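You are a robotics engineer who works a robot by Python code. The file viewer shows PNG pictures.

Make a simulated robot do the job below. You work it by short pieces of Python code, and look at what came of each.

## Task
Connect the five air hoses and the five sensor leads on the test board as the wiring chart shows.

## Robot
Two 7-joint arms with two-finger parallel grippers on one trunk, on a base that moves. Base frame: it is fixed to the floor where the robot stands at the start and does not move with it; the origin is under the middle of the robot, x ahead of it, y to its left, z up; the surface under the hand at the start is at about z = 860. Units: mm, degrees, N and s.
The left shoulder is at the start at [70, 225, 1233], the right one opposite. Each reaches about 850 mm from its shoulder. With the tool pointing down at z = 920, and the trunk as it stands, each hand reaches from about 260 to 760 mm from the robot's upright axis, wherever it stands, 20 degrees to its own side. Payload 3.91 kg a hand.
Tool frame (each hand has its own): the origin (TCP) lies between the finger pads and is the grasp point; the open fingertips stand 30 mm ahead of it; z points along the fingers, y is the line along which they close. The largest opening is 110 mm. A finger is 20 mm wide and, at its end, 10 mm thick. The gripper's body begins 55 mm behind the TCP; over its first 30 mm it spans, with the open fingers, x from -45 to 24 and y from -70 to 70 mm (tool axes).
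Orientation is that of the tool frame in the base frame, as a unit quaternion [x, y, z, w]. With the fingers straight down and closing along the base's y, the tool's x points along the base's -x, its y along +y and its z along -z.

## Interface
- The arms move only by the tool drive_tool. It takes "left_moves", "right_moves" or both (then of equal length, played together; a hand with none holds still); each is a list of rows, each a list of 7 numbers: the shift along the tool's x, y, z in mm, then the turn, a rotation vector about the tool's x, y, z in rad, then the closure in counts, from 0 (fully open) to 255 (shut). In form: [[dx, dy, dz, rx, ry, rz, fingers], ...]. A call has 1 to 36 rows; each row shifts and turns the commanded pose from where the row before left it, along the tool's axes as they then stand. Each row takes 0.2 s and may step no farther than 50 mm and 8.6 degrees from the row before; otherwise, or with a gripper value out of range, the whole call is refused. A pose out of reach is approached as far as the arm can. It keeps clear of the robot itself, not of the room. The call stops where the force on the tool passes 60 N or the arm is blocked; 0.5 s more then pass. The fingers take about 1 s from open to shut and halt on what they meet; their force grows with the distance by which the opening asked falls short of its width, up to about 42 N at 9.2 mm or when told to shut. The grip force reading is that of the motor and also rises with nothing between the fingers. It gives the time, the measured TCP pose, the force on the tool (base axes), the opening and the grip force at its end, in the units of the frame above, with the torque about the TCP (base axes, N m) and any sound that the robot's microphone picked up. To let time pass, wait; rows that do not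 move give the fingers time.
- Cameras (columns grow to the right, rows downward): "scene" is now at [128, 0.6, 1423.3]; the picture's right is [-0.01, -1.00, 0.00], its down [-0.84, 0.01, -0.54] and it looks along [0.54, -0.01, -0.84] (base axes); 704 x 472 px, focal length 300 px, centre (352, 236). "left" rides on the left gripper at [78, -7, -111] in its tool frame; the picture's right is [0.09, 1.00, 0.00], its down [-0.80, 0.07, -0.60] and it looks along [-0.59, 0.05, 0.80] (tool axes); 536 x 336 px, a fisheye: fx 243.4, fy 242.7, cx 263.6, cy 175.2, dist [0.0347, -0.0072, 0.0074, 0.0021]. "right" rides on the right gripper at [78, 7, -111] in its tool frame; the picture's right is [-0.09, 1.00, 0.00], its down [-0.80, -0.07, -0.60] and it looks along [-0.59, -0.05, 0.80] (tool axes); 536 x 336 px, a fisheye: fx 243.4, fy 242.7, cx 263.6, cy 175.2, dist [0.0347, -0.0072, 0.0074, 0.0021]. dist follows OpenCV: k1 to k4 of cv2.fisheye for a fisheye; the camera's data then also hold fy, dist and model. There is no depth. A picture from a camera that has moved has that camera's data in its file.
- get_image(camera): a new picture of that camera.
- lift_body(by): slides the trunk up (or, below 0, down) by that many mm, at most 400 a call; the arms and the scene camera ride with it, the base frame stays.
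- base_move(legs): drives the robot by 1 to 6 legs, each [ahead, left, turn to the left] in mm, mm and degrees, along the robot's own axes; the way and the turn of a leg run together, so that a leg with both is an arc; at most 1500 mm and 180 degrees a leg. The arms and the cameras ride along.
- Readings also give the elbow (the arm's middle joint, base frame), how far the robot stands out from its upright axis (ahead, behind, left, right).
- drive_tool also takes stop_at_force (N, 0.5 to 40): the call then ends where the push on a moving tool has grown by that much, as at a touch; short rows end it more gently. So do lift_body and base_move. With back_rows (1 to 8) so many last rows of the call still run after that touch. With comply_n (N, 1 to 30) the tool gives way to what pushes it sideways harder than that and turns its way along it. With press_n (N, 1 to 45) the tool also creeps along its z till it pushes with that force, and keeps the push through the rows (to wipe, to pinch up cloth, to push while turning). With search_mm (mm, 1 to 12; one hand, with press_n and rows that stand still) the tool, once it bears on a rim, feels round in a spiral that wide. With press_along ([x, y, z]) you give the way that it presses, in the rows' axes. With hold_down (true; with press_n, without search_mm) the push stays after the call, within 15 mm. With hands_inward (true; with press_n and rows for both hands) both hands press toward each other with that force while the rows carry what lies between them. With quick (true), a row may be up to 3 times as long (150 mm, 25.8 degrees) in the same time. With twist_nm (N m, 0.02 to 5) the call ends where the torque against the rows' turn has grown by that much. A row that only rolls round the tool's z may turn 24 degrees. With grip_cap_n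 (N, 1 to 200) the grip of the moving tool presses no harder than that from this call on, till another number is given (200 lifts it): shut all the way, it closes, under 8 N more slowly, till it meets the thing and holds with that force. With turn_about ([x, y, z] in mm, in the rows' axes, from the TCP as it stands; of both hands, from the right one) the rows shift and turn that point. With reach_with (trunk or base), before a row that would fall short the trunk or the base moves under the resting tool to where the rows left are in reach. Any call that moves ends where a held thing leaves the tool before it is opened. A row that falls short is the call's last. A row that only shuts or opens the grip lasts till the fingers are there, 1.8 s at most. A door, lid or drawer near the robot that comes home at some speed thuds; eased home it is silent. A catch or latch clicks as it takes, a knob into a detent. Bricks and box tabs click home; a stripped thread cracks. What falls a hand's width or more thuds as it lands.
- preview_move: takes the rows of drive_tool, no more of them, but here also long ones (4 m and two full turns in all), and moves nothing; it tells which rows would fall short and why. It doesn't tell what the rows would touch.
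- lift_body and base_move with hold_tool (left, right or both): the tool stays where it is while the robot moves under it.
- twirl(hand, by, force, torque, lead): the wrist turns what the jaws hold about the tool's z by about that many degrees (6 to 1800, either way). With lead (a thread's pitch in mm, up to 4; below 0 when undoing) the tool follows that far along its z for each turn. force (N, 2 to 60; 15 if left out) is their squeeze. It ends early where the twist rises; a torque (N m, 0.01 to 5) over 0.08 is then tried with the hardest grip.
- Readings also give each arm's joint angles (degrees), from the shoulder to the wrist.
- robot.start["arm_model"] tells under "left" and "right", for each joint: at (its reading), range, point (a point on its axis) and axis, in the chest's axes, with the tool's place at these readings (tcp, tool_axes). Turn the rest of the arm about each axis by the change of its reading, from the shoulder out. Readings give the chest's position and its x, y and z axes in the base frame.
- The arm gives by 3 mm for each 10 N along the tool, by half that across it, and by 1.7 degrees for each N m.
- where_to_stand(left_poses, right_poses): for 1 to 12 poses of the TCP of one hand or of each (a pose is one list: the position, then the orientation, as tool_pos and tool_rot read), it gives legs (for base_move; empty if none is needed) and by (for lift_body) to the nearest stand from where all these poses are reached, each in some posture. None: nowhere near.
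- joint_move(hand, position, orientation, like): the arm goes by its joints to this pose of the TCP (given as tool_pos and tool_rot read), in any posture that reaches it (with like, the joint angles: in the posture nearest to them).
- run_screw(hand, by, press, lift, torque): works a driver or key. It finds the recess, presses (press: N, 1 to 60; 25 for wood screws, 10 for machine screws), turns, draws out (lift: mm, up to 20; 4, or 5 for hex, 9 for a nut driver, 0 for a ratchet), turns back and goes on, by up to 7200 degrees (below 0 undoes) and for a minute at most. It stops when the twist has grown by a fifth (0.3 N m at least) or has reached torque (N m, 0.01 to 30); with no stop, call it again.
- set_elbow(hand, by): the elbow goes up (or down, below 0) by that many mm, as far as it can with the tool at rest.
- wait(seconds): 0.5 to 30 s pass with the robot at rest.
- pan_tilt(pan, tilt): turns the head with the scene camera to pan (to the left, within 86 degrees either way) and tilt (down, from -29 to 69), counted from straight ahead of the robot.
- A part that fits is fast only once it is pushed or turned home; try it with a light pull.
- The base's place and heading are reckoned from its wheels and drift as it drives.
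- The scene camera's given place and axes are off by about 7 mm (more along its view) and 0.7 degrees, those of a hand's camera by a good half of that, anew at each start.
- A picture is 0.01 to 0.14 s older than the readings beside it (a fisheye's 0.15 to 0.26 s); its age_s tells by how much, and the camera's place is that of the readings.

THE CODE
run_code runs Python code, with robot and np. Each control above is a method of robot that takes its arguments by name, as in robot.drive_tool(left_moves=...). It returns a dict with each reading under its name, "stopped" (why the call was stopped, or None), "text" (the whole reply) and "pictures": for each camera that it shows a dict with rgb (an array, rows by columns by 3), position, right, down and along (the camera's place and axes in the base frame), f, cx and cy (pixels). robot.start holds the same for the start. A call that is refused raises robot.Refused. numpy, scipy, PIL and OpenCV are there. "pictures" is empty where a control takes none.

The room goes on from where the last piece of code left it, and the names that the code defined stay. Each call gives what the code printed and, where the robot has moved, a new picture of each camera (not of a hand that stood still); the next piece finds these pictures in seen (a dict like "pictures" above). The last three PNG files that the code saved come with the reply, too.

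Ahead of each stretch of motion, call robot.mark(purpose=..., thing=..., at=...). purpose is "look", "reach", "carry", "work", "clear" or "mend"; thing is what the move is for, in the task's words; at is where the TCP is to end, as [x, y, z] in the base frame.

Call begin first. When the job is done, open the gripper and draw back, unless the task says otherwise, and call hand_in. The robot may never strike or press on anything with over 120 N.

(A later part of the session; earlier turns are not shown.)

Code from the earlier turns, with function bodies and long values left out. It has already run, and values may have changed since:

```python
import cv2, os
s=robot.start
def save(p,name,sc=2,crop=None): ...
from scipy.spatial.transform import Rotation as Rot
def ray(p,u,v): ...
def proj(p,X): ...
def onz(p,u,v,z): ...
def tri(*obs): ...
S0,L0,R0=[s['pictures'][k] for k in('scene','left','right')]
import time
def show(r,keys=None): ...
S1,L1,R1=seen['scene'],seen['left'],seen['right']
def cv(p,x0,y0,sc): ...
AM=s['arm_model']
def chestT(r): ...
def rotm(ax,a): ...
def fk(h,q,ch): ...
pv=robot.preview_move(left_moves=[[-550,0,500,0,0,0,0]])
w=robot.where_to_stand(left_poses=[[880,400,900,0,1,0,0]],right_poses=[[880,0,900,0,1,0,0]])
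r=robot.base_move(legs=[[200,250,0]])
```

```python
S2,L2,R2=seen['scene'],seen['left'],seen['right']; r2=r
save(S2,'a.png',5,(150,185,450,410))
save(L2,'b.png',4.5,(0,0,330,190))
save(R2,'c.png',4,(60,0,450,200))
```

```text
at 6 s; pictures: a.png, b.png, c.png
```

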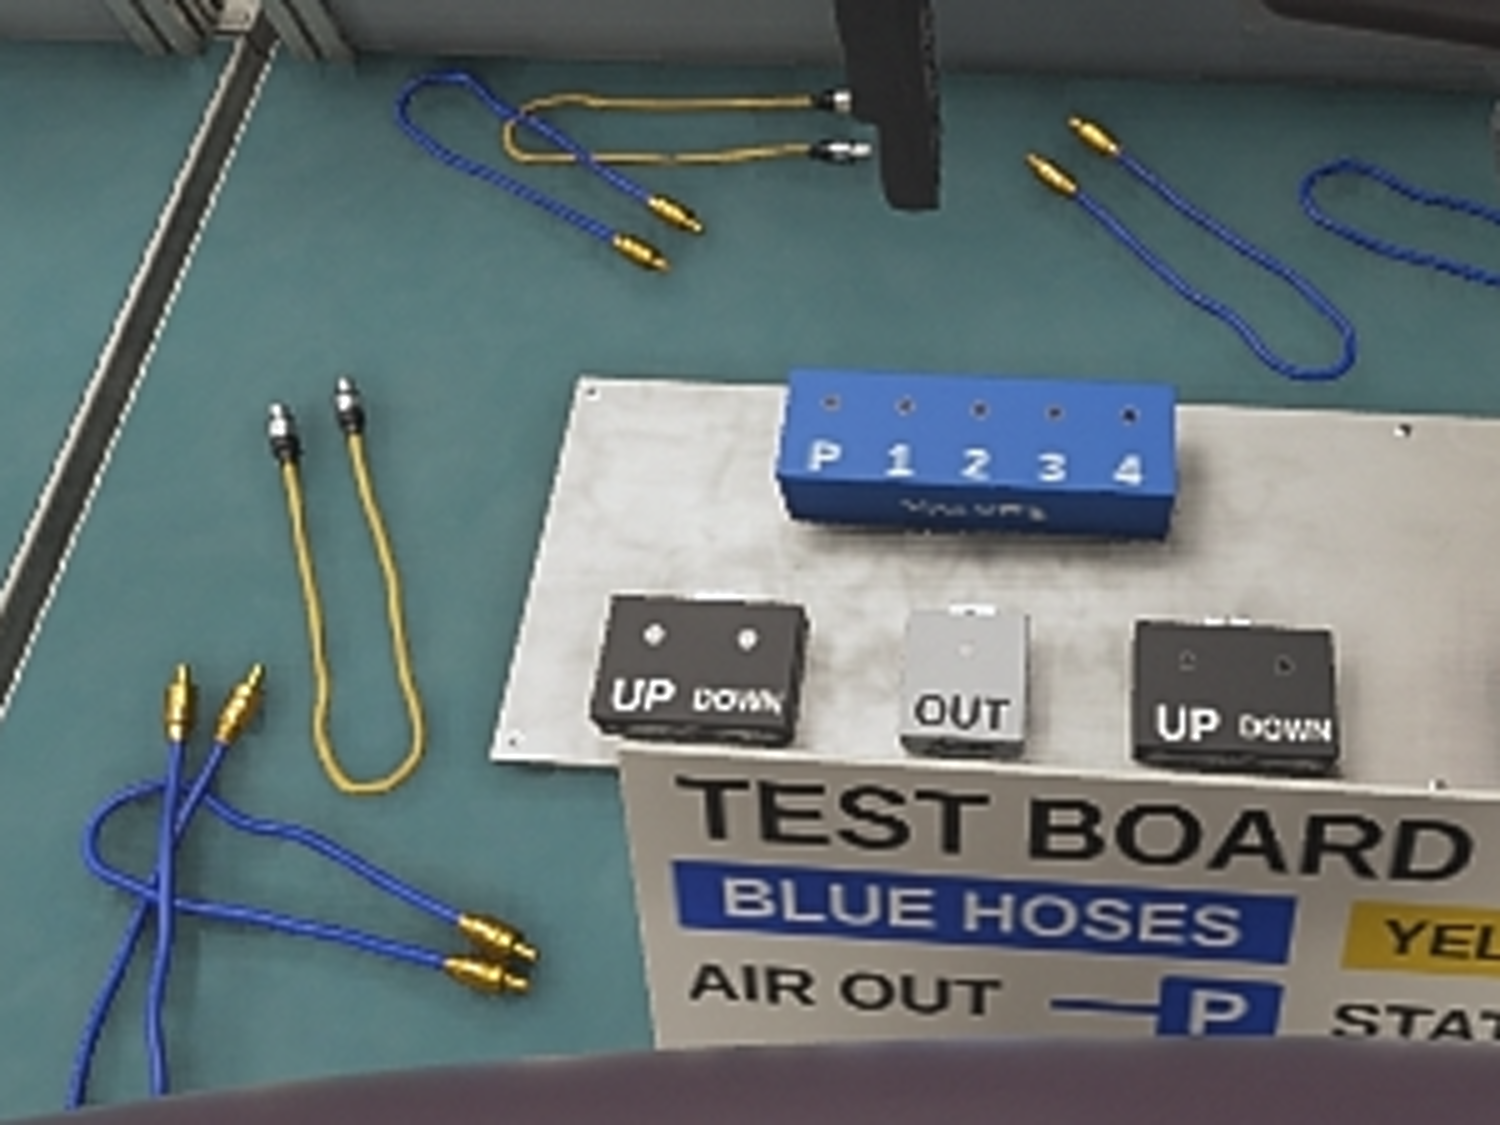

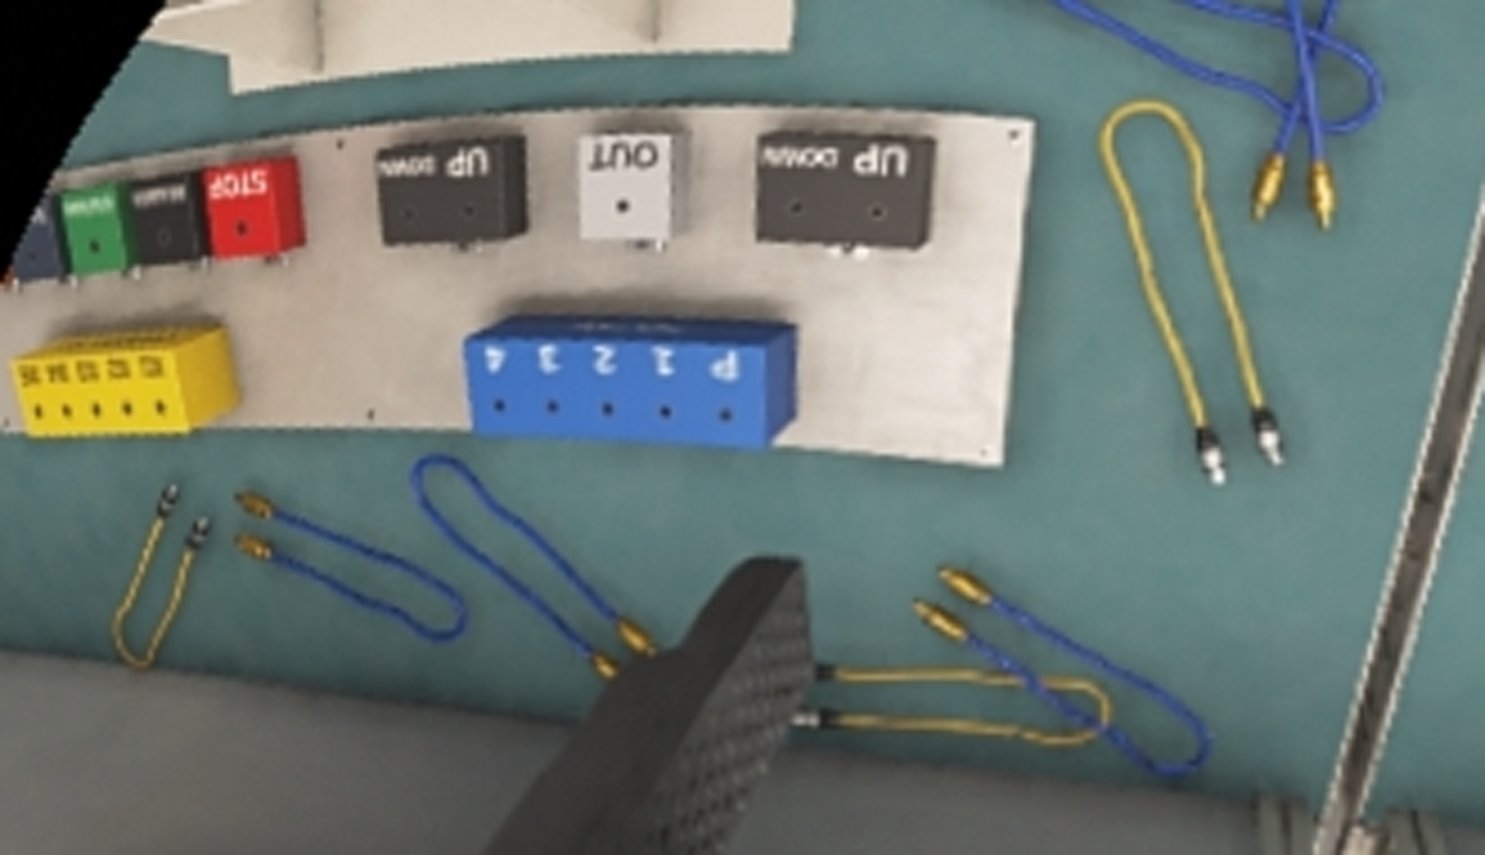

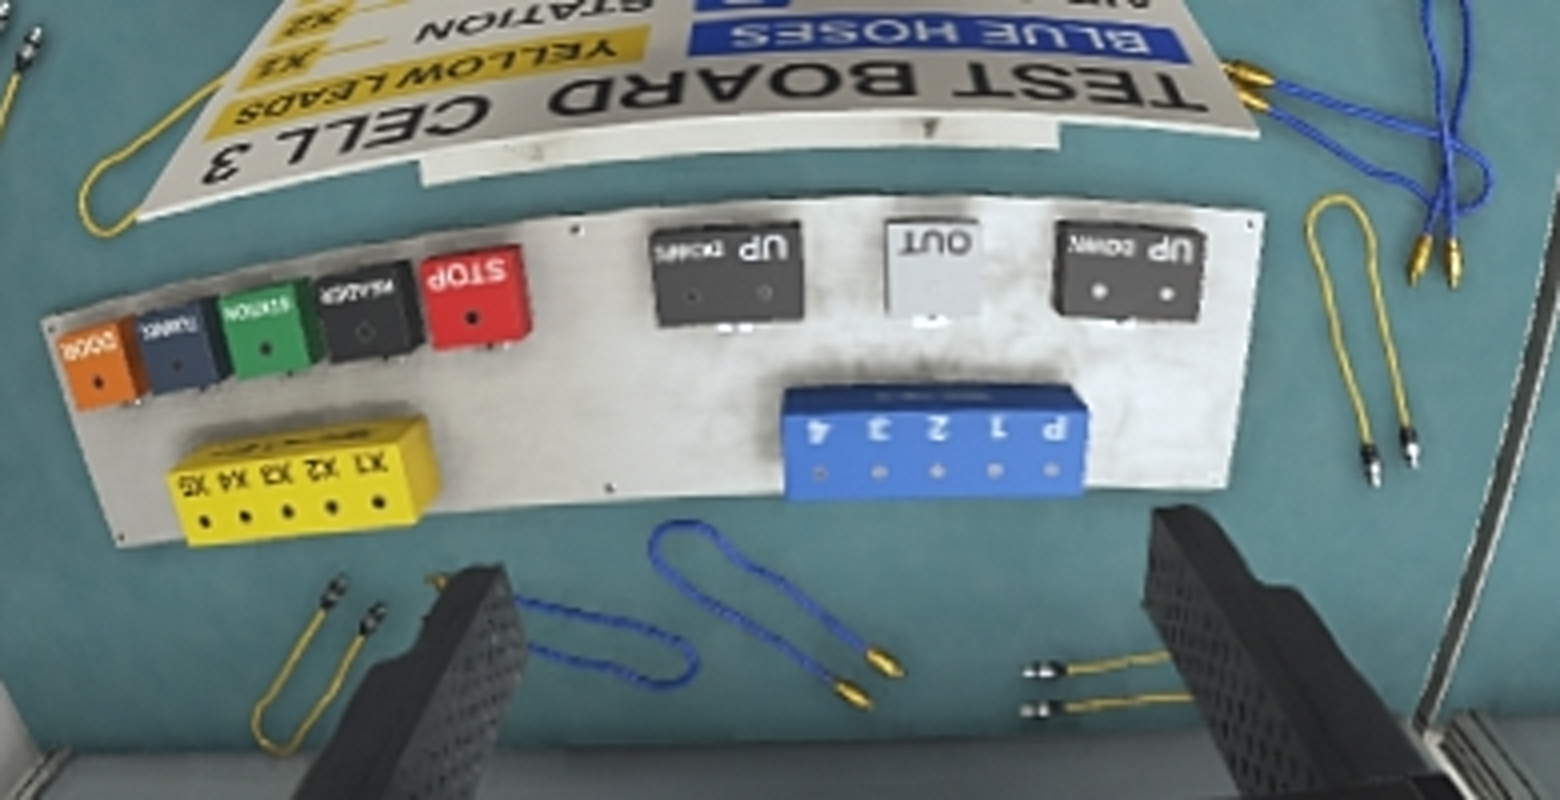

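```python
from scipy.optimize import least_squares
IM={}   # id -> (pic, cam, station)
def addim(i,p,cam,st): IM[i]=(p,cam,st)
for i,(p,cam,st) in dict(S0=(S0,'scene',0),L0=(L0,'left',0),R0=(R0,'right',0),S1=(S1,'scene',0),L1=(L1,'left',0),R1=(R1,'right',0),S2=(S2,'scene',1),L2=(L2,'left',1),R2=(R2,'right',1)).items(): addim(i,p,cam,st)
OBS={}  # (img,pt)->(u,v,sigma)
def ob(i,x0,y0,sc,sig=0.6,**pts):
    for k,(u,v) in pts.items(): OBS[(i,k)]=(x0+(u+.5)/sc-.5,y0+(v+.5)/sc-.5,sig)
ob('S1',60,130,3,cTL=(273,276),cTR=(965,306),cBL=(385,635),X1=(996,240),X2=(1036,242),X3=(1076,243),X4=(1117,245),X5=(1157,246),P=(522,223),V1=(561,224),V2=(600,226),V3=(639,228),V4=(678,229),bFR=(1333,447),bBL=(409,226),bBR=(1291,258),READER=(991,360),STATION=(1078,363),TUNNEL=(1167,367),DOOR=(1257,371),sBL=(416,232),sBM=(841,247),sBR=(1282,265),sFR=(1321,436))
ob('L1',0,0,3.5,cTL=(953,441),cTR=(163,377),cBL=(981,76),cBR=(390,53),X1=(378,517),X2=(345,514),X3=(313,510),X4=(282,507),X5=(252,504),P=(889,575),V1=(843,569),V2=(797,563),V3=(751,558),V4=(706,552),bFR=(144,312),bBL=(1055,591),bBR=(191,499),bFL=(1110,379),AU=(1006,445),sBL=(1045,584))
ob('R1',80,20,3.5,cTL=(1364,450),cTR=(652,447),cBL=(1198,109),cBR=(642,67),X1=(601,549),X2=(557,551),X3=(514,552),X4=(471,553),X5=(429,554),V4=(951,539),bFR=(248,357),bBL=(1190,528),READER=(599,412),STATION=(502,418),TUNNEL=(409,423),DOOR=(320,428),sBM=(770,531))
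ob('S2',150,185,5,P=(831,402),V1=(905,405),V2=(980,409),V3=(1055,412),V4=(1130,415),AU=(654,634),AD=(748,638),OUT=(966,649),BU=(1187,660),BD=(1285,664),bBL=(579,377),bFL=(492,760),sBL=(591,392),sBM=(1403,430),sFL=(513,741),sFM=(1440,785),cTL=(617,748))
ob('L2',0,0,4.5,P=(726,414),V1=(666,412),V2=(608,409),V3=(553,407),V4=(500,405),AU=(878,212),AD=(797,208),OUT=(623,206),BU=(469,210),BD=(409,213),STOP=(242,228),READER=(163,237),STATION=(95,246),X1=(160,408),X2=(127,409),X3=(97,410),X4=(67,411),X5=(39,412),bFL=(1035,120),bBL=(1002,465),sFL=(1015,134),sBL=(985,452),sFM=(340,144),sBM=(371,414))
ob('R2',60,0,4,P=(1052,470),V1=(996,471),V2=(938,471),V3=(880,471),V4=(821,472),AU=(1167,294),AD=(1100,291),BU=(765,292),BD=(692,296),STOP=(472,318),READER=(365,332),STATION=(266,349),TUNNEL=(178,365),DOOR=(98,382),X1=(379,503),X2=(332,507),X3=(288,512),X4=(246,517),X5=(205,521),bFL=(1265,213),bBL=(1227,487),bFR=(40,319),bBR=(116,548),sFL=(1250,224),sFM=(575,230),sBM=(609,488),sBR=(121,538),sFR=(52,329),cTL=(1260,135),cTR=(137,220))
ob('S0',0,0,2,X1c=(728,434),Pc=(433,423),c4=(471,604),cBL=(268,627),bFR=(1085,477),STATION=(870,412),READER=(797,410),DOOR=(1021,417),sig=0.8)
CAL={c:np.zeros(6) for c in('scene','left','right')}
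STN={0:np.zeros(3),1:np.zeros(3)}; STC={0:np.array([0.,0]),1:np.array([200.,250])}; REF=1
PT={}
def corr(p,cam,cal=None,st=None,stc=None):
    cal=CAL[cam] if cal is None else cal
    Rc=np.stack([p['right'],p['down'],p['along']],1).astype(float)
    U,_,Vt=np.linalg.svd(Rc);Rc=U@Vt
    pos=np.array(p['position'],float)+Rc@cal[:3]
    Rc=Rc@Rot.from_rotvec(np.radians(cal[3:6])).as_matrix()
    if st is not None:
        Rz=rotm([0,0,1],np.radians(st[2]));c3=np.array([stc[0],stc[1],0])
        pos=Rz@(pos-c3)+c3+np.array([st[0],st[1],0]);Rc=Rz@Rc
    q=dict(p);q['position']=pos;q['right'],q['down'],q['along']=Rc.T
    return q
def C(i):
    p,cam,st=IM[i];return corr(p,cam,None,STN[st],STC[st])
PRI=[]  # extra residual functions of the point dict
def BA(verbose=True):
    cnt={}
    for (i,k) in OBS: cnt.setdefault(k,[]).append(i)
    names=[k for k in cnt if len(cnt[k])>=2]
    for k in names:
        if k not in PT: PT[k]=tri(*[(C(i),*OBS[(i,k)][:2]) for i in cnt[k]])[0]
    cams=list(CAL);sts=[k for k in STN if k!=REF]
    x0=np.concatenate([CAL[c] for c in cams]+[STN[k] for k in sts]+[PT[k] for k in names])
    idx={k:j for j,k in enumerate(names)}
    by={}
    for (i,k),v in OBS.items():
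        if k in idx: by.setdefault(i,[]).append((idx[k],)+v)
    by={i:np.array(v) for i,v in by.items()}
    n0=18+3*len(sts)
    def f(x,parts=False):
        cal={c:x[6*j:6*j+6] for j,c in enumerate(cams)}
        st={k:x[18+3*j:21+3*j] for j,k in enumerate(sts)};st[REF]=np.zeros(3)
        X=x[n0:].reshape(-1,3);res=[];d={}
        for i,A in by.items():
            p,cam,k=IM[i];q=corr(p,cam,cal[cam],st[k],STC[k])
            e=(proj(q,X[A[:,0].astype(int)])-A[:,1:3]);d[i]=e
            res.append((e/A[:,3:4]).ravel())
        if parts: return d
        for c in cams:
            sg=np.array([4,4,6,.45,.45,.45]) if c=='scene' else np.array([2.5,2.5,3.5,.3,.3,.3])
            res.append(cal[c]/sg)
        for k in sts: res.append(st[k]/np.array([6,6,.6]))
        D={k:X[idx[k]] for k in names}
        for g in PRI: res.append(np.atleast_1d(g(D,cal)))
        return np.concatenate(res)
    o=least_squares(f,x0,loss='soft_l1',f_scale=2.0)
    x=o.x
    for j,c in enumerate(cams): CAL[c]=x[6*j:6*j+6]
    for j,k in enumerate(sts): STN[k]=x[18+3*j:21+3*j]
    for k in names: PT[k]=x[n0:].reshape(-1,3)[idx[k]]
    if verbose:
        cov=np.linalg.pinv(o.jac.T@o.jac);sd=np.sqrt(np.diag(cov))
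        for j,c in enumerate(cams): print(c,np.round(CAL[c],2).tolist(),'sd',np.round(sd[6*j:6*j+6],2).tolist())
        print({k:np.round(v,2).tolist() for k,v in STN.items()})
        for i,e in f(x,True).items():
            m=np.linalg.norm(e,axis=1);print(i,'rms %.2f'%np.sqrt((m**2).mean()),[(names[int(by[i][j,0])],np.round(e[j],1).tolist()) for j in np.where(m>1.5)[0]],end='; ')
        print()
BA()
for k,v in PT.items(): print(k,v)
```

```text
scene [-6.07, -0.96, 1.33, -0.03, -0.81, -0.07] sd [2.43, 2.21, 3.13, 0.17, 0.18, 0.19]
left [-0.91, -0.33, 4.52, -0.21, 0.07, -0.06] sd [2.15, 1.93, 3.13, 0.18, 0.19, 0.18]
right [-1.31, 0.03, -5.86, -0.0, 0.22, 0.31] sd [2.1, 1.87, 3.07, 0.18, 0.17, 0.18]
{0: [-0.4, 1.16, 0.02], 1: [0.0, 0.0, 0.0]}
S1 rms 0.25 []; L1 rms 0.43 []; R1 rms 0.49 []; S2 rms 0.32 []; L2 rms 0.27 []; R2 rms 0.27 []; S0 rms 0.53 []; 
cTL [ 446.7  376.5 1178.8]
cTR [ 423.7  -41.1 1174.1]
cBL [297.3 386.8 920.3]
X1 [ 656.2 -101.6  935.1]
X2 [ 654.2 -139.5  934.8]
X3 [ 652.6 -177.4  933.9]
X4 [ 650.8 -216.   933.1]
X5 [ 648.3 -253.7  933.4]
P [679.2 355.7 939.5]
V1 [677.9 318.2 938.7]
V2 [675.8 280.3 937.8]
V3 [673.8 242.5 937.2]
V4 [671.4 204.8 937.2]
bFR [ 469.  -396.9  871.1]
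bBL [725.6 506.2 879.1]
bBR [ 681.3 -413.   869.8]
READER [541.2 -91.  904.4]
STATION [ 537.6 -170.5  903.9]
TUNNEL [ 534.  -251.3  902. ]
DOOR [ 529.2 -332.2  902. ]
sBL [716.8 496.2 880.2]
sBM [691.8  50.1 877.4]
sBR [ 671.9 -401.8  869.3]
sFR [ 480.8 -390.9  867.4]
cBR [273.2 -32.3 913.7]
bFL [518.8 517.4 876.8]
AU [570.3 438.3 907.9]
AD [567.7 392.6 908.2]
OUT [561.9 286.3 906.8]
BU [556.1 180.2 906.4]
BD [553.8 133.7 905.5]
sFL [527.2 507.2 879.1]
sFM [504.4  59.4 874.8]
STOP [546.3 -11.8 905. ]
at 6 s; pictures: none, as the robot has not moved
```

```python
import shutil
print(shutil.which('gcc'),os.cpu_count())
try:
    import numba;print('numba')
except Exception as e: print(e)
a=lambda u,v:(C('S2'),150+(u+.5)/5-.5,185+(v+.5)/5-.5)
b=lambda u,v:(C('L2'),(u+.5)/4.5-.5,(v+.5)/4.5-.5)
c=lambda u,v:(C('R2'),60+(u+.5)/4-.5,(v+.5)/4-.5)
T=dict(
h1a_tip=(a(183,664),b(1328,228),c(1455,289)),h1a_tail=(a(178,738),b(1319,163),c(1450,238)),
h1b_tip=(a(262,664),b(1258,218),c(1413,286)),h1b_tail=(a(223,741),b(1278,155),c(1427,235)),
h3a_tip=(a(703,230),b(915,603)),h3a_tail=(a(652,201),b(965,636)),
h3b_tip=(a(668,268),b(941,570)),h3b_tail=(a(616,240),b(988,598)),
h4a_tip=(a(1028,157),c(903,675)),h4a_tail=(a(1075,191),c(868,652)),
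h4b_tip=(a(1071,118),c(871,709)),h4b_tail=(a(1117,152),c(836,683)),
Ea_tip=(a(277,405),b(1277,463),c(1414,468)),Ea_tail=(a(288,462),b(1260,408),c(1407,427)),
Eb_tip=(a(345,376),b(1219,483),c(1376,487)),Eb_tail=(a(353,433),b(1204,427),c(1367,445)),
Da_tip=(a(871,150),c(1023,672)),Da_tail=(a(810,151),c(1066,668),b(836,673)),Db_tail=(a(811,101),c(1063,708),b(835,719)),
)
for k,v in T.items(): print(k,*tri(*v),onz(*v[0],872))
for k,v in dict(h2a_tip=a(537,955),h2a_tail=a(461,921),h2b_tip=a(530,985),h2b_tail=a(447,965),wall1=a(400,55),wall2=a(1400,107),wall3=b(20,650),wall4=b(1200,795),wall5=c(200,760),wall6=c(1300,720),foot1=b(232,93),foot2=b(793,48),post=a(355,58),post2=a(300,58)).items(): print(k,onz(*v,870))
save(L0,'a.png',10,(270,125,345,190))
save(S2,'b.png',4,(400,185,704,420))
```

```text
None 2
No module named 'numba'
h1a_tip [566.6 682.5 875.9] [0.6, 0.9, 0.3] [568.4 684.3 872. ]
h1a_tail [529.6 673.2 875.4] [1.1, 0.0, 1.1] [531.4 675.9 872. ]
h1b_tip [565.9 642.7 877.2] [1.3, 1.4, 0.9] [568.1 644.1 872. ]
h1b_tail [527.9 650.  877.9] [0.3, 0.1, 0.2] [529.8 653.2 872. ]
h3a_tip [827.1 447.9 874.5] [0.8, 0.8] [829.7 448.4 872. ]
h3a_tail [849.5 481.2 873.8] [0.4, 0.4] [851.2 481.7 872. ]
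h3b_tip [801.8 465.9 873.3] [0.3, 0.3] [803.  466.3 872. ]
h3b_tail [817.7 497.6 878.9] [0.7, 0.7] [823.1 499.7 872. ]
h4a_tip [870.6 253.3 887.6] [0.2, 0.2] [881.8 253.1 872. ]
h4a_tail [838.3 226.5 898.4] [0.9, 0.9] [855.9 224.8 872. ]
h4b_tip [917.7 225.9 865.7] [0.8, 0.8] [911.9 225.8 872. ]
h4b_tail [870.2 199.8 892.4] [0.2, 0.2] [885.1 198.1 872. ]
Ea_tip [711.6 671.4 877.9] [0.1, 1.3, 1.2] [714.7 674.5 872. ]
Ea_tail [677.4 657.1 877.5] [0.5, 0.6, 0.7] [679.8 659.5 872. ]
Eb_tip [727.9 637.6 879. ] [1.1, 1.6, 0.6] [732.7 640.7 872. ]
Eb_tail [693.9 625.4 875.6] [1.2, 1.4, 0.7] [697.  627.9 872. ]
Da_tip [861.9 346.1 907.8] [0.2, 0.2] [888.3 350.4 872. ]
Da_tail [885.4 388.6 873.9] [1.2, 0.5, 0.8] [887.9 388.2 872. ]
Db_tail [918.5 387.5 882.8] [0.8, 1.4, 1.2] [927.3 390.3 872. ]
h2a_tip [432.7 482.7 870. ]
h2a_tail [447.3 520.4 870. ]
h2b_tip [420.2 483.8 870. ]
h2b_tail [428.7 523.3 870. ]
wall1 [969.9 661.3 870. ]
wall2 [919.9  17.9 870. ]
wall3 [ 900.6 -528.2  870. ]
wall4 [968.9 650.2 870. ]
wall5 [ 919.1 -437.4  870. ]
wall6 [965.  619.5 870. ]
foot1 [454.7 -37.3 870. ]
foot2 [477.7 377.7 870. ]
post [967.7 690.2 870. ]
post2 [968.1 726.2 870. ]
at 6 s; pictures: a.png, b.png
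```

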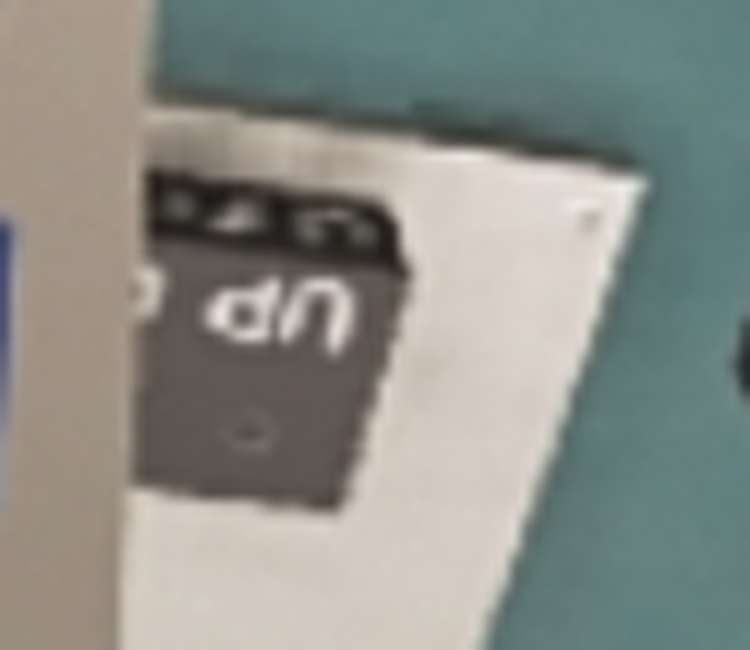

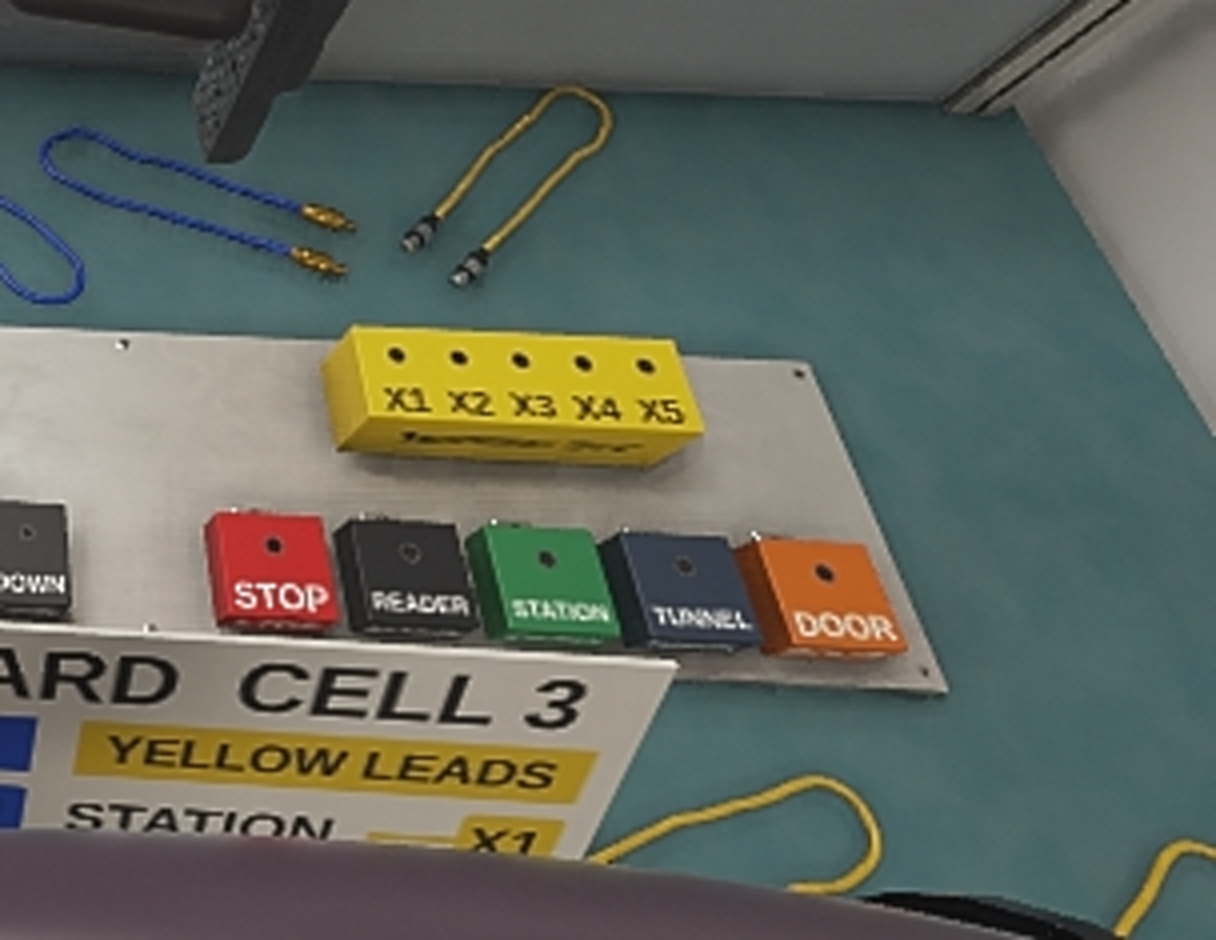

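```python
lib='''
import numpy as np
from scipy.spatial.transform import Rotation as Rot
def _rb(ax,a):
    K=np.array([[0,-ax[2],ax[1]],[ax[2],0,-ax[0]],[-ax[1],ax[0],0]])
    return np.eye(3)+np.sin(a)[:,None,None]*K+(1-np.cos(a))[:,None,None]*(K@K)
def fkb(h,Q,ch):
    m=AM[h];N=len(Q);R=np.tile(ch[1],(N,1,1));t=np.tile(ch[0],(N,1));P=[];A=[]
    for i in range(7):
        p=np.array(m['point'][i]);ax=np.array(m['axis'][i]);ax=ax/np.linalg.norm(ax)
        P.append(R@p+t);A.append(R@ax)
        Ri=_rb(ax,np.radians(Q[:,i]-m['at'][i]))
        t=t+np.einsum('nij,nj->ni',R,p-Ri@p);R=R@Ri
    TA=np.array(m['tool_axes']).T;U,_,V=np.linalg.svd(TA);TA=U@V
    return R@np.array(m['tcp'])+t,R@TA,np.stack(P,1),np.stack(A,1)
LIM=np.array(AM['left']['range'])
def rerr(Rt,R):
    return Rot.from_matrix(Rt@np.swapaxes(R,-1,-2)).as_rotvec()
def ikb(h,p,Rt,ch,Q,it=40,mg=2.0):
    Q=Q.copy();lo,hi=LIM[:,0]+mg,LIM[:,1]-mg
    for k in range(it):
        t,R,P,A=fkb(h,Q,ch)
        e=np.concatenate([(p-t)/250,rerr(Rt,R)],1)
        J=np.concatenate([np.cross(A,t[:,None]-P)/250,A],2).transpose(0,2,1)
        lam=0.02 if k<it-12 else 0.0005
        for _ in range(2):
            dq=np.einsum('nji,nj->ni',J,np.linalg.solve(J@J.transpose(0,2,1)+lam*np.eye(6),e[...,None])[...,0])
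            blk=((Q<=lo+1e-6)&(dq<0))|((Q>=hi-1e-6)&(dq>0))
            if not blk.any(): break
            J=J*(~blk)[:,None,:]
        dq=np.degrees(dq);mx=np.abs(dq).max(1,keepdims=True);dq*=np.minimum(1,35/np.maximum(mx,1e-9))
        Q=np.clip(Q+dq,lo,hi)
    t,R,P,A=fkb(h,Q,ch)
    ok=(np.linalg.norm(p-t,axis=1)<1.0)&(np.linalg.norm(rerr(Rt,R),axis=1)<0.006)
    return Q,ok
_rng=np.random.default_rng(0)
SEEDS=_rng.uniform(LIM[:,0]*.9,LIM[:,1]*.9,(400,7))
def ikall(h,p,Rt,ch,n=80):
    Q,ok=ikb(h,np.asarray(p,float),Rt,ch,SEEDS[:n]);return Q[ok]
def chest(x,y,hd,z):
    R=rotm([0,0,1],np.radians(hd));return np.array([x,y,z])+R@np.array([4.,2,0]),R
# ---- obstacles as oriented boxes (centre, axes as columns, half sizes), world frame
def box(c,hs,yaw=-2.9,R=None): return (np.array(c,float),rotm([0,0,1],np.radians(yaw)) if R is None else R,np.array(hs,float))
def sdbox(X,b):
    d=np.abs((X-b[0])@b[1])-b[2]
    return np.linalg.norm(np.maximum(d,0),axis=-1)+np.minimum(d.max(-1),0)
def toolpts(w=30):
    L=[]
    for sy in(-1,1):
        for z in(27,10,-10,-30,-50):
            th=10 if z>-15 else 20
            for x in(-7,7): L.append((x,sy*(w/2+th-3),z,3))
    for x in(-35,-10,14):
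        for y in(-60,-30,0,30,60):
            for z in(-65,-85,-100): L.append((x,y,z,11))
    L+=[(0,0,-125,45),(0,0,-155,45),(84,0,-118,27),(55,0,-125,18)]
    return np.array(L,float)
def armpts(h,Q,ch,w=30):
    t,R,P,A=fkb(h,Q,ch);T=toolpts(w)
    X=[t[:,None]+np.einsum('nij,kj->nki',R,T[:,:3])];rad=[T[:,3]]
    for a,b,r_,n in((1,3,58,6),(3,4,50,7),(4,5,48,3)):
        f=np.linspace(0,1,n)[None,:,None];X.append(P[:,a,None]*(1-f)+P[:,b,None]*f);rad.append(np.full(n,r_))
    return np.concatenate(X,1),np.concatenate(rad)
NF=20
def clear(h,Q,ch,w=30,names=False,obst=None,fingers=False):
    X,rad=armpts(h,Q,ch,w);obst=obst or OBST;D=[]
    for k,b in obst.items():
        d=sdbox(X,b)-rad
        if not fingers and k not in('chart','wall','rwall'): d=d[:,NF:]
        D.append(d.min(1))
    # own trunk and head
    Xc=(X-ch[0])@ch[1];n=len(toolpts())+3
    idx=np.r_[0:len(toolpts()),n:X.shape[1]]
    D.append((sdbox(Xc[:,idx],(np.array([20,0,-60.]),np.eye(3),np.array([120,140,140.])))-rad[idx]).min(1)+15)
    D.append((sdbox(Xc[:,idx],(np.array([40,0,190.]),np.eye(3),np.array([90,90,90.])))-rad[idx]).min(1)+15)
    D=np.stack(D,1)
    if names: return D.min(1),np.array(list(obst)+['self','head'])[D.argmin(1)]
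    return D.min(1)
def jmargin(Q): return np.minimum(Q-LIM[:,0],LIM[:,1]-Q).min(1)
UP=np.array([0,0,1.])
def hdir(deg): return np.array([np.cos(np.radians(deg)),np.sin(np.radians(deg)),0])
def toolR(a,n,th,side=1):
    # plug axis a (tail to tip), n the unit vector from the plug to the hand's side, th the angle; side 1: camera outward
    t=np.radians(th);z=np.sin(t)*a-np.cos(t)*n;x=side*(np.cos(t)*a+np.sin(t)*n)
    return np.stack([x,np.cross(z,x),z],1)
'''
exec(lib)
TZ=864
cn=np.cross(PT['cTL']-PT['cTR'],PT['cTL']-PT['cBL']);cn/=np.linalg.norm(cn);cy=(PT['cTL']-PT['cTR']);cy/=np.linalg.norm(cy)
OBST=dict(table=box((580,400,TZ-20),(360,1200,20)),wall=box((942+50,0,1300),(50,1500,600)),rwall=box((580,-720-50,1300),(800,50,600)),
 chart=box((PT['cTL']+PT['cTR']+PT['cBL']+PT['cBR'])/4,(4,214,156),R=np.stack([cn,cy,np.cross(cn,cy)],1)),
 foot=box((378,170,TZ+5),(92,212,8)),
 board=box((598,53,TZ+4),(106,460,6)),man=box((662,281,903),(32,100,32)),ybox=box((638,-177,900),(32,100,32)),
 A=box((556,416,888),(31,46,17)),O=box((549,287,888),(31,27,17)),B=box((542,158,888),(31,46,17)),sens=box((525,-170,886),(31,195,17)))
def best(h,p,Rt,ch,n=60,w=30):
    Q=ikall(h,p,Rt,ch,n)
    if not len(Q): return None
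    cl,nm=clear(h,Q,ch,w,True);jm=jmargin(Q);sc=np.minimum(cl,25)+np.minimum(jm,25)
    j=sc.argmax();return Q[j],cl[j],nm[j],jm[j]
def pose_from(g,a,n,th,side=1):
    # TCP for a grasp whose chord centre is g; the low finger corner is 6 mm below the plug axis
    R=toolR(a,n,th,side);t=np.radians(th)
    A_=g-6*n-3*(1/np.tan(t)-np.tan(t))*a
    return A_-R@np.array([-10*side,0,30]),R
PK=dict(h1a=((548,677),14),h1b=((545,648),-13),h2a=((441,505),-111),h2b=((425,507),-102),h3a=((842,468),-123),h3b=((813,486),-121),h4a=((866,236),47),h4b=((896,209),46),h5a=((805,-75),-110),h5b=((770,-62),-110),Da=((888,372),-90),Db=((926,372),-90),Ea=((692,663),23),Eb=((708,631),20),Ca=((790,-140),140),Cb=((762,-165),140))
t0=time.time()
for k,(xy,ang) in PK.items():
    p,Rt=pose_from(np.array([*xy,TZ+7]),hdir(ang),UP,55);out=[]
    for h in('left','right'):
        for z in(1130,1230,1330,1430):
            b_=best(h,p,Rt,chest(200,250,0,z),40)
            if b_: out.append('%s%d:%d%s/%d'%(h[0],z,b_[1],b_[2],b_[3]))
    print(k,out)
print(time.time()-t0)
```

```text
h1a ['l1230:24table/12', 'l1330:24table/30', 'l1430:24table/29']
h1b ['l1130:24table/7', 'l1230:24table/19', 'l1330:24table/30', 'l1430:24table/26']
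h2a ['l1130:24table/15', 'l1230:24table/6', 'l1330:24table/8', 'l1430:24table/14']
h2b ['l1130:24table/13', 'l1230:24table/18', 'l1330:24table/6', 'l1430:24table/15']
h3a []
h3b []
h4a ['l1130:2chart/11', 'l1230:-32chart/4', 'r1130:-40chart/40', 'r1230:2chart/4', 'r1330:24table/26', 'r1430:24table/27']
h4b ['r1130:-41chart/42', 'r1230:-3chart/5', 'r1330:24table/27']
h5a ['r1130:-47chart/4', 'r1230:-41chart/2']
h5b ['r1230:-44chart/2', 'r1330:8chart/10']
Da ['l1130:4wall/29']
Db []
Ea ['l1130:24table/14', 'l1230:24table/24', 'l1330:24table/40', 'l1430:24table/51']
Eb ['l1130:24table/14', 'l1230:24table/24', 'l1330:24table/41', 'l1430:24table/52']
Ca []
Cb []
2.7456250190734863
at 6 s; pictures: none, as the robot has not moved
```

```python
DOWN=-UP
def scan_sock(k,ch_xy=(200,250,0),zs=(1330,1430),th=55,angs=range(0,360,30),hands=('left','right')):
    for h in hands:
        for z in zs:
            out=[]
            for ang in angs:
                p,Rt=pose_from(PT[k]+np.array([0,0,14]),DOWN,hdir(ang),th)
                b_=best(h,p,Rt,chest(*ch_xy,z),40)
                if b_ and b_[1]>0: out.append('%d:%d%s/%d'%(ang,b_[1],b_[2][:3],b_[3]))
            print(k,h,z,' '.join(out))
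for k in('P','V2','V4','AU','AD','OUT','BU','BD'): scan_sock(k)
```

```text
P left 1330 30:79man/10 60:78man/12 90:79man/29 120:72man/33 150:71man/26 180:60cha/26 210:36cha/16 240:60man/2 270:56man/2
P left 1430 0:36sel/7 30:79man/13 60:78man/27 90:79man/31 120:72man/46 150:71man/38 180:55cha/38 210:42cha/30 240:17cha/13 270:48sel/2 300:34sel/3 330:25sel/2
P right 1330 180:46cha/2 210:41cha/31 240:60man/19 270:21cha/28 300:56cha/24 330:48sel/2
P right 1430 150:14sel/5 180:25cha/25 210:66cha/36 240:41cha/43 270:56man/34 300:69man/21
V2 left 1330 30:67man/10 60:67man/15 90:67man/26 120:67man/35 150:67cha/30 180:37cha/31 210:25cha/12 240:49sel/2
V2 left 1430 0:26sel/2 30:34cha/12 60:67man/27 90:67man/33 120:67man/48 150:61cha/41 180:42cha/45 210:11cha/25 240:43sel/2 270:15sel/2 300:18sel/2 330:28sel/3
V2 right 1330 150:47cha/2 180:52cha/2 210:33cha/35 240:24cha/37 270:57cha/40 300:59cha/24 330:69man/11
V2 right 1430 120:3cha/2 150:49sel/6 180:58cha/30 210:67man/26 240:42cha/49 270:62cha/34 300:67man/33 330:35sel/7
V4 left 1330 30:67man/11 60:67man/24 90:54man/27 120:63man/37 150:45cha/32 180:25cha/26 210:19cha/9
V4 left 1430 30:26cha/6 60:67man/33 90:54man/34 120:63man/50 150:67man/25 180:36cha/35 210:43sel/3
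V4 right 1330 120:54sel/3 150:56cha/2 180:52cha/2 210:27cha/27 240:47cha/33 270:42cha/25 300:47cha/14 330:77man/10
V4 right 1430 0:27sel/2 30:17cha/4 60:5cha/3 90:5cha/2 120:50sel/2 150:67man/6 180:65cha/31 210:48cha/39 240:47cha/46 270:78man/33 300:75man/26 330:72sel/16
AU left 1330 0:37man/9 30:51man/13 60:77A/28 90:79A/27 120:71A/21 150:38sel/14 180:16cha/9 210:1cha/15 240:20cha/3 270:37man/3 300:25man/2 330:25man/4
AU left 1430 0:37man/15 30:51man/17 60:77A/31 90:79A/38 120:71A/35 150:69A/28 180:16cha/26 240:19cha/15 270:37man/5 300:25man/3 330:25man/2
AU right 1330 240:23cha/18 270:37man/16 300:25man/25 330:25man/4
AU right 1430 240:23cha/31 270:37man/30 300:25man/19
AD left 1330 0:32man/10 30:38man/14 60:52man/28 90:68A/29 120:68A/19 150:39cha/11 240:4cha/4 270:38man/3 300:25man/2 330:25man/6
AD left 1430 0:32man/16 30:38man/19 60:52man/32 90:68A/38 120:68A/33 150:39cha/27 240:24cha/2 270:38man/5 300:25man/2 330:25man/6
AD right 1330 240:27cha/19 270:38man/14 300:25man/32 330:25man/15
AD right 1430 240:28cha/36 270:38man/29 300:25man/25 330:25man/5
OUT left 1330 0:29man/11 30:23man/16 60:36man/28 90:38man/25 120:36cha/20 330:24man/7
OUT left 1430 0:29man/16 30:23man/19 60:36man/32 90:38man/36 120:36cha/34 330:24man/2
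OUT right 1330 0:29man/13 210:0cha/23 240:31cha/15 270:24cha/33 300:32man/35 330:24man/16
OUT right 1430 0:29man/4 240:27cha/13 270:36man/41 300:32man/25 330:24man/20
BU left 1330 0:28man/8 30:23man/16 60:23man/38 90:37man/31 120:20cha/26
BU left 1430 30:23man/21 60:23man/34 90:37man/33 120:7cha/27
BU right 1330 0:28man/11 30:23man/8 60:23man/2 90:37man/2 240:9cha/6 270:31cha/27 300:45man/25 330:36man/16
BU right 1430 0:28man/17 30:23man/2 60:23man/2 90:37man/2 270:31cha/42 300:45man/36 330:36man/19
BD left 1330 30:22man/16 60:22man/28 90:36man/25 120:19cha/32
BD left 1430 30:22man/13 60:22man/34 90:27cha/35 120:16cha/15
BD right 1330 0:35man/10 30:22man/8 60:22man/2 90:36man/3 270:34cha/27 300:64ybo/27 330:44man/15
BD right 1430 0:35man/17 30:22man/2 60:22man/2 90:36man/4 120:5cha/2 270:31cha/38 300:64ybo/27 330:44man/19
at 6 s; pictures: none, as the robot has not moved
```

```python
def lst(h,p,Rt,ch,n=150,top=12):
    Q=ikall(h,p,Rt,ch,n)
    if not len(Q): print('none');return Q
    cl,nm=clear(h,Q,ch,30,True);jm=jmargin(Q);E=fkb(h,Q,ch)[2][:,3]
    o=np.argsort(-np.minimum(cl,25)-jm);keep=[]
    for j in o:
        if all(np.abs(Q[j]-Q[k]).max()>15 for k in keep): keep.append(j)
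    for j in keep[:top]: print(np.round(Q[j]).astype(int),'cl',int(cl[j]),nm[j],'jm',int(jm[j]),'elbow',E[j].astype(int))
    return Q[keep]
ch=chestT(r)
Rv=toolR(hdir(0),UP,55)
print('view');Qv=lst('left',np.array([430,580,950.]),Rv,ch)
print('pick');p,Rt=pose_from(np.array([548,677,TZ+7.]),hdir(14),UP,55);Qp=lst('left',p,Rt,ch)
print('AD');p,Rt=pose_from(PT['AD']+[0,0,14],DOWN,hdir(90),55);Qi=lst('left',p,Rt,ch)
print('V1');p,Rt=pose_from(PT['V1']+[0,0,14],DOWN,hdir(90),55);Qi=lst('left',p,Rt,ch)
```

```text
view
[ -41   69  -53  113   60   -9 -130] cl 83 table jm 23 elbow [ 199  751 1329]
[ 147  109  117  112   63  -11 -129] cl 83 table jm 20 elbow [ 215  754 1327]
[ -28   72  -69  112   65  -12 -128] cl 83 table jm 18 elbow [ 223  755 1326]
[ 135  112  132  113   58   -8 -131] cl 83 table jm 15 elbow [ 190  749 1330]
[ -11   73  -89  111   70  -15 -126] cl 83 table jm 13 elbow [ 250  757 1322]
[ -53   64  -37  113   54   -6 -134] cl 83 table jm 12 elbow [ 166  741 1332]
[ 163  108   97  111   69  -14 -127] cl 83 table jm 6 elbow [ 241  757 1324]
[  14   71 -120  110   78  -20 -123] cl 83 table jm 6 elbow [ 290  754 1314]
[  56  -15  145  115   40 -109   -2] cl 26 chart jm 2 elbow [ 504  408 1252]
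[ -64    1   20  116  -17    4 -170] cl 49 self jm 2 elbow [   9  491 1281]
[  49  -21  135  113   59 -113  -12] cl -5 chart jm 2 elbow [ 476  382 1230]
pick
[  -8   67  -71   92   50  -23 -106] cl 24 table jm 33 elbow [ 257  745 1294]
[ -33   58  -35   94   39  -14 -118] cl 24 table jm 33 elbow [ 192  723 1276]
[   7   68  -91   92   54  -27 -101] cl 24 table jm 29 elbow [ 286  748 1300]
[  19   68 -106   91   57  -30  -97] cl 24 table jm 27 elbow [ 308  747 1303]
[ -41   45  -16   95   28   -9 -129] cl 24 table jm 24 elbow [ 143  686 1255]
[ -43   23    7   96    7   -4 -149] cl 24 table jm 22 elbow [  96  595 1216]
[  33   66 -125   90   60  -34  -93] cl 24 table jm 22 elbow [ 336  743 1306]
[ 155  118  133   93   44  -17 -113] cl 24 table jm 14 elbow [ 217  735 1284]
[ -39    7   21   96   -9   -4 -163] cl 24 table jm 9 elbow [  96  522 1189]
[  45   61 -143   90   64  -40  -87] cl 24 table jm 3 elbow [ 370  734 1309]
[ 167  114  116   93   49  -21 -108] cl 24 table jm 3 elbow [ 247  743 1292]
[ 45 -14 145  88 -71 -62 113] cl -9 chart jm 2 elbow [ 468  415 1211]
AD
[ 43  60 -84  99 -40   4  26] cl 68 A jm 44 elbow [ 386  726 1306]
[  56   60 -101  100  -32    6   31] cl 68 A jm 43 elbow [ 408  725 1330]
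[ 28  57 -64  98 -49   0  21] cl 68 A jm 35 elbow [ 361  719 1276]
[  67   58 -116  101  -25    8   36] cl 68 A jm 30 elbow [ 429  721 1352]
[ 13  51 -42  97 -59  -7  14] cl 68 A jm 24 elbow [ 331  700 1238]
[  5  42 -26  95 -69 -14   8] cl 68 A jm 15 elbow [ 307  672 1204]
[  82   51 -137  102  -13   11   44] cl 68 A jm 9 elbow [ 464  703 1385]
[ 84 -19 142  94  72 -17  98] cl 59 self jm 4 elbow [ 556  392 1384]
[ -1  28  -8  92 -82 -27   1] cl 68 A jm 2 elbow [ 286  616 1163]
[  -2  -19   14   95   66 -107 -170] cl -16 chart jm 2 elbow [ 279  383 1144]
V1
[  68   40 -103   84  -37   12   42] cl 68 man jm 43 elbow [ 493  655 1333]
[ 55  40 -83  82 -49   6  32] cl 68 man jm 34 elbow [ 470  656 1292]
[ 44  38 -66  80 -59  -1  25] cl 68 man jm 25 elbow [ 450  646 1257]
[  81   36 -125   86  -22   17   53] cl 68 man jm 22 elbow [ 518  640 1377]
[ 36  33 -50  77 -67  -9  18] cl 68 man jm 17 elbow [ 432  629 1226]
[ 28  27 -34  75 -75 -20  12] cl 68 man jm 9 elbow [ 414  601 1196]
[  89   30 -141   87   -8   19   64] cl 68 man jm 6 elbow [ 537  615 1410]
at 6 s; pictures: none, as the robot has not moved
```

```python
def jpath(h,q0,q1,ch,n=25,w=110):
    Q=np.linspace(q0,q1,n);t=fkb(h,Q,ch)[0];cl,nm=clear(h,Q,ch,w,True,fingers=True)
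    d=t[-1]-t[0];u=np.clip((t-t[0])@d/(d@d),0,1);dev=np.linalg.norm(t-t[0]-u[:,None]*d,axis=1)
    print('min clear %.0f %s at %d; dev %.0f; zmin %.0f'%(cl.min(),nm[cl.argmin()],cl.argmin(),dev.max(),t[:,2].min()));return t,cl.min(),dev.max()
qv=np.array([-28,72,-69,112,65,-12,-128.])
t,cm,dv=jpath('left',np.array(r['left_joint angles']),qv,ch)
print(t[::3])
def quat(R): return Rot.from_matrix(R).as_quat().tolist()
if cm>20 and dv<200:
    robot.mark(purpose="reach",thing="air hose 1, first end",at=[430,580,950])
    try:
        r=robot.joint_move(hand='left',position=[430,580,950],orientation=quat(Rv),like=qv.tolist());show(r)
    except robot.Refused as e: print('refused',e)
```

```text
min clear 61 table at 22; dev 152; zmin 951
[[ 566.2  606.5 1403.6]
 [ 606.8  617.5 1324.5]
 [ 632.3  613.9 1244.4]
 [ 642.1  601.9 1170.4]
 [ 636.   588.4 1106.2]
 [ 613.5  578.9 1052.1]
 [ 572.8  575.7 1007.8]
 [ 512.4  577.9  973.4]
 [ 432.   582.1  951.3]]
stopped None
clock 11.8
left_tool_pos [431.0, 580.7, 949.3]
left_tool_rot [0.887, -0.001, 0.462, 0.001]
left_ft_force [-0.3, -0.4, 0.4]
left_wrist_torque [0.02, -0.02, 0.02]
left_width 109.9
left_gripper_force 0.1
left_joint angles [-28.0, 71.5, -69.3, 111.5, 65.1, -11.7, -127.8]
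left_elbow [222.2, 752.4, 1325.9]
right_tool_pos [505.2, 215.4, 1405.6]
right_tool_rot [0.0, 1.0, -0.001, -0.001]
right_ft_force [0.6, -0.2, 0.4]
right_wrist_torque [0.02, 0.01, -0.02]
right_width 110.0
right_gripper_force 0.0
right_joint angles [140.4, 24.2, -90.1, 119.3, -83.8, 50.1, -172.1]
right_elbow [445.5, -79.1, 1649.0]
trunk travel left (down, up) [-926.0, 14.0]
robot x, y, heading [199.1, 250.8, 0.0]
stands out [353.0, 265.0, 578.0, 384.0]
chest position [201.8, 250.8, 1430.8]
chest axes [[1.0, 0.0007, -0.0019], [-0.0007, 1.0, -0.0014], [0.0019, 0.0014, 1.0]]
head pan, tilt [-0.8, 57.2]
at 12 s; pictures: scene, left
```

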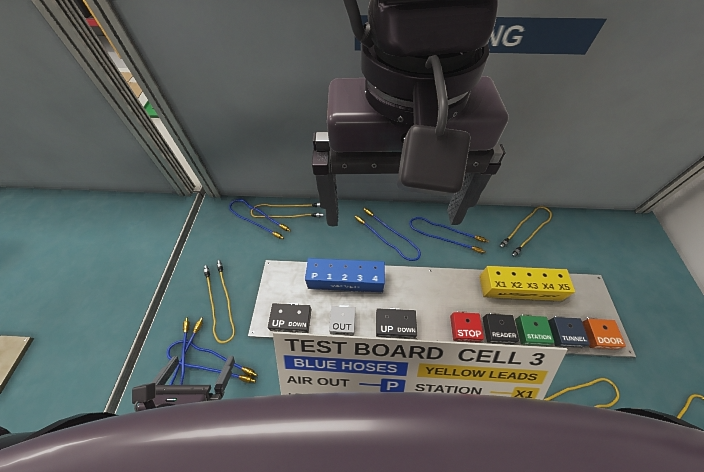

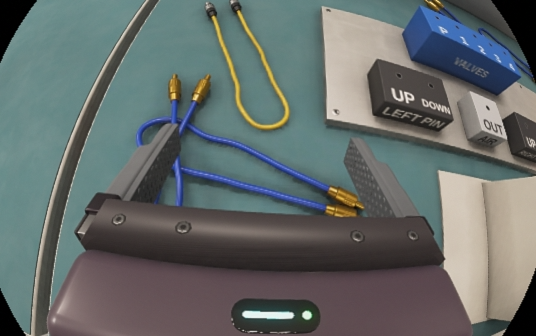

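```python
S3,L3=seen['scene'],seen['left']; r3=r
addim('L3',L3,'left',1);addim('S3',S3,'scene',1)
save(L3,'a.png',6,(310,0,536,190))
save(L3,'b.png',9,(130,0,290,140))
save(L3,'c.png',10,(300,130,420,230))
```

```text
at 12 s; pictures: a.png, b.png, c.png
```

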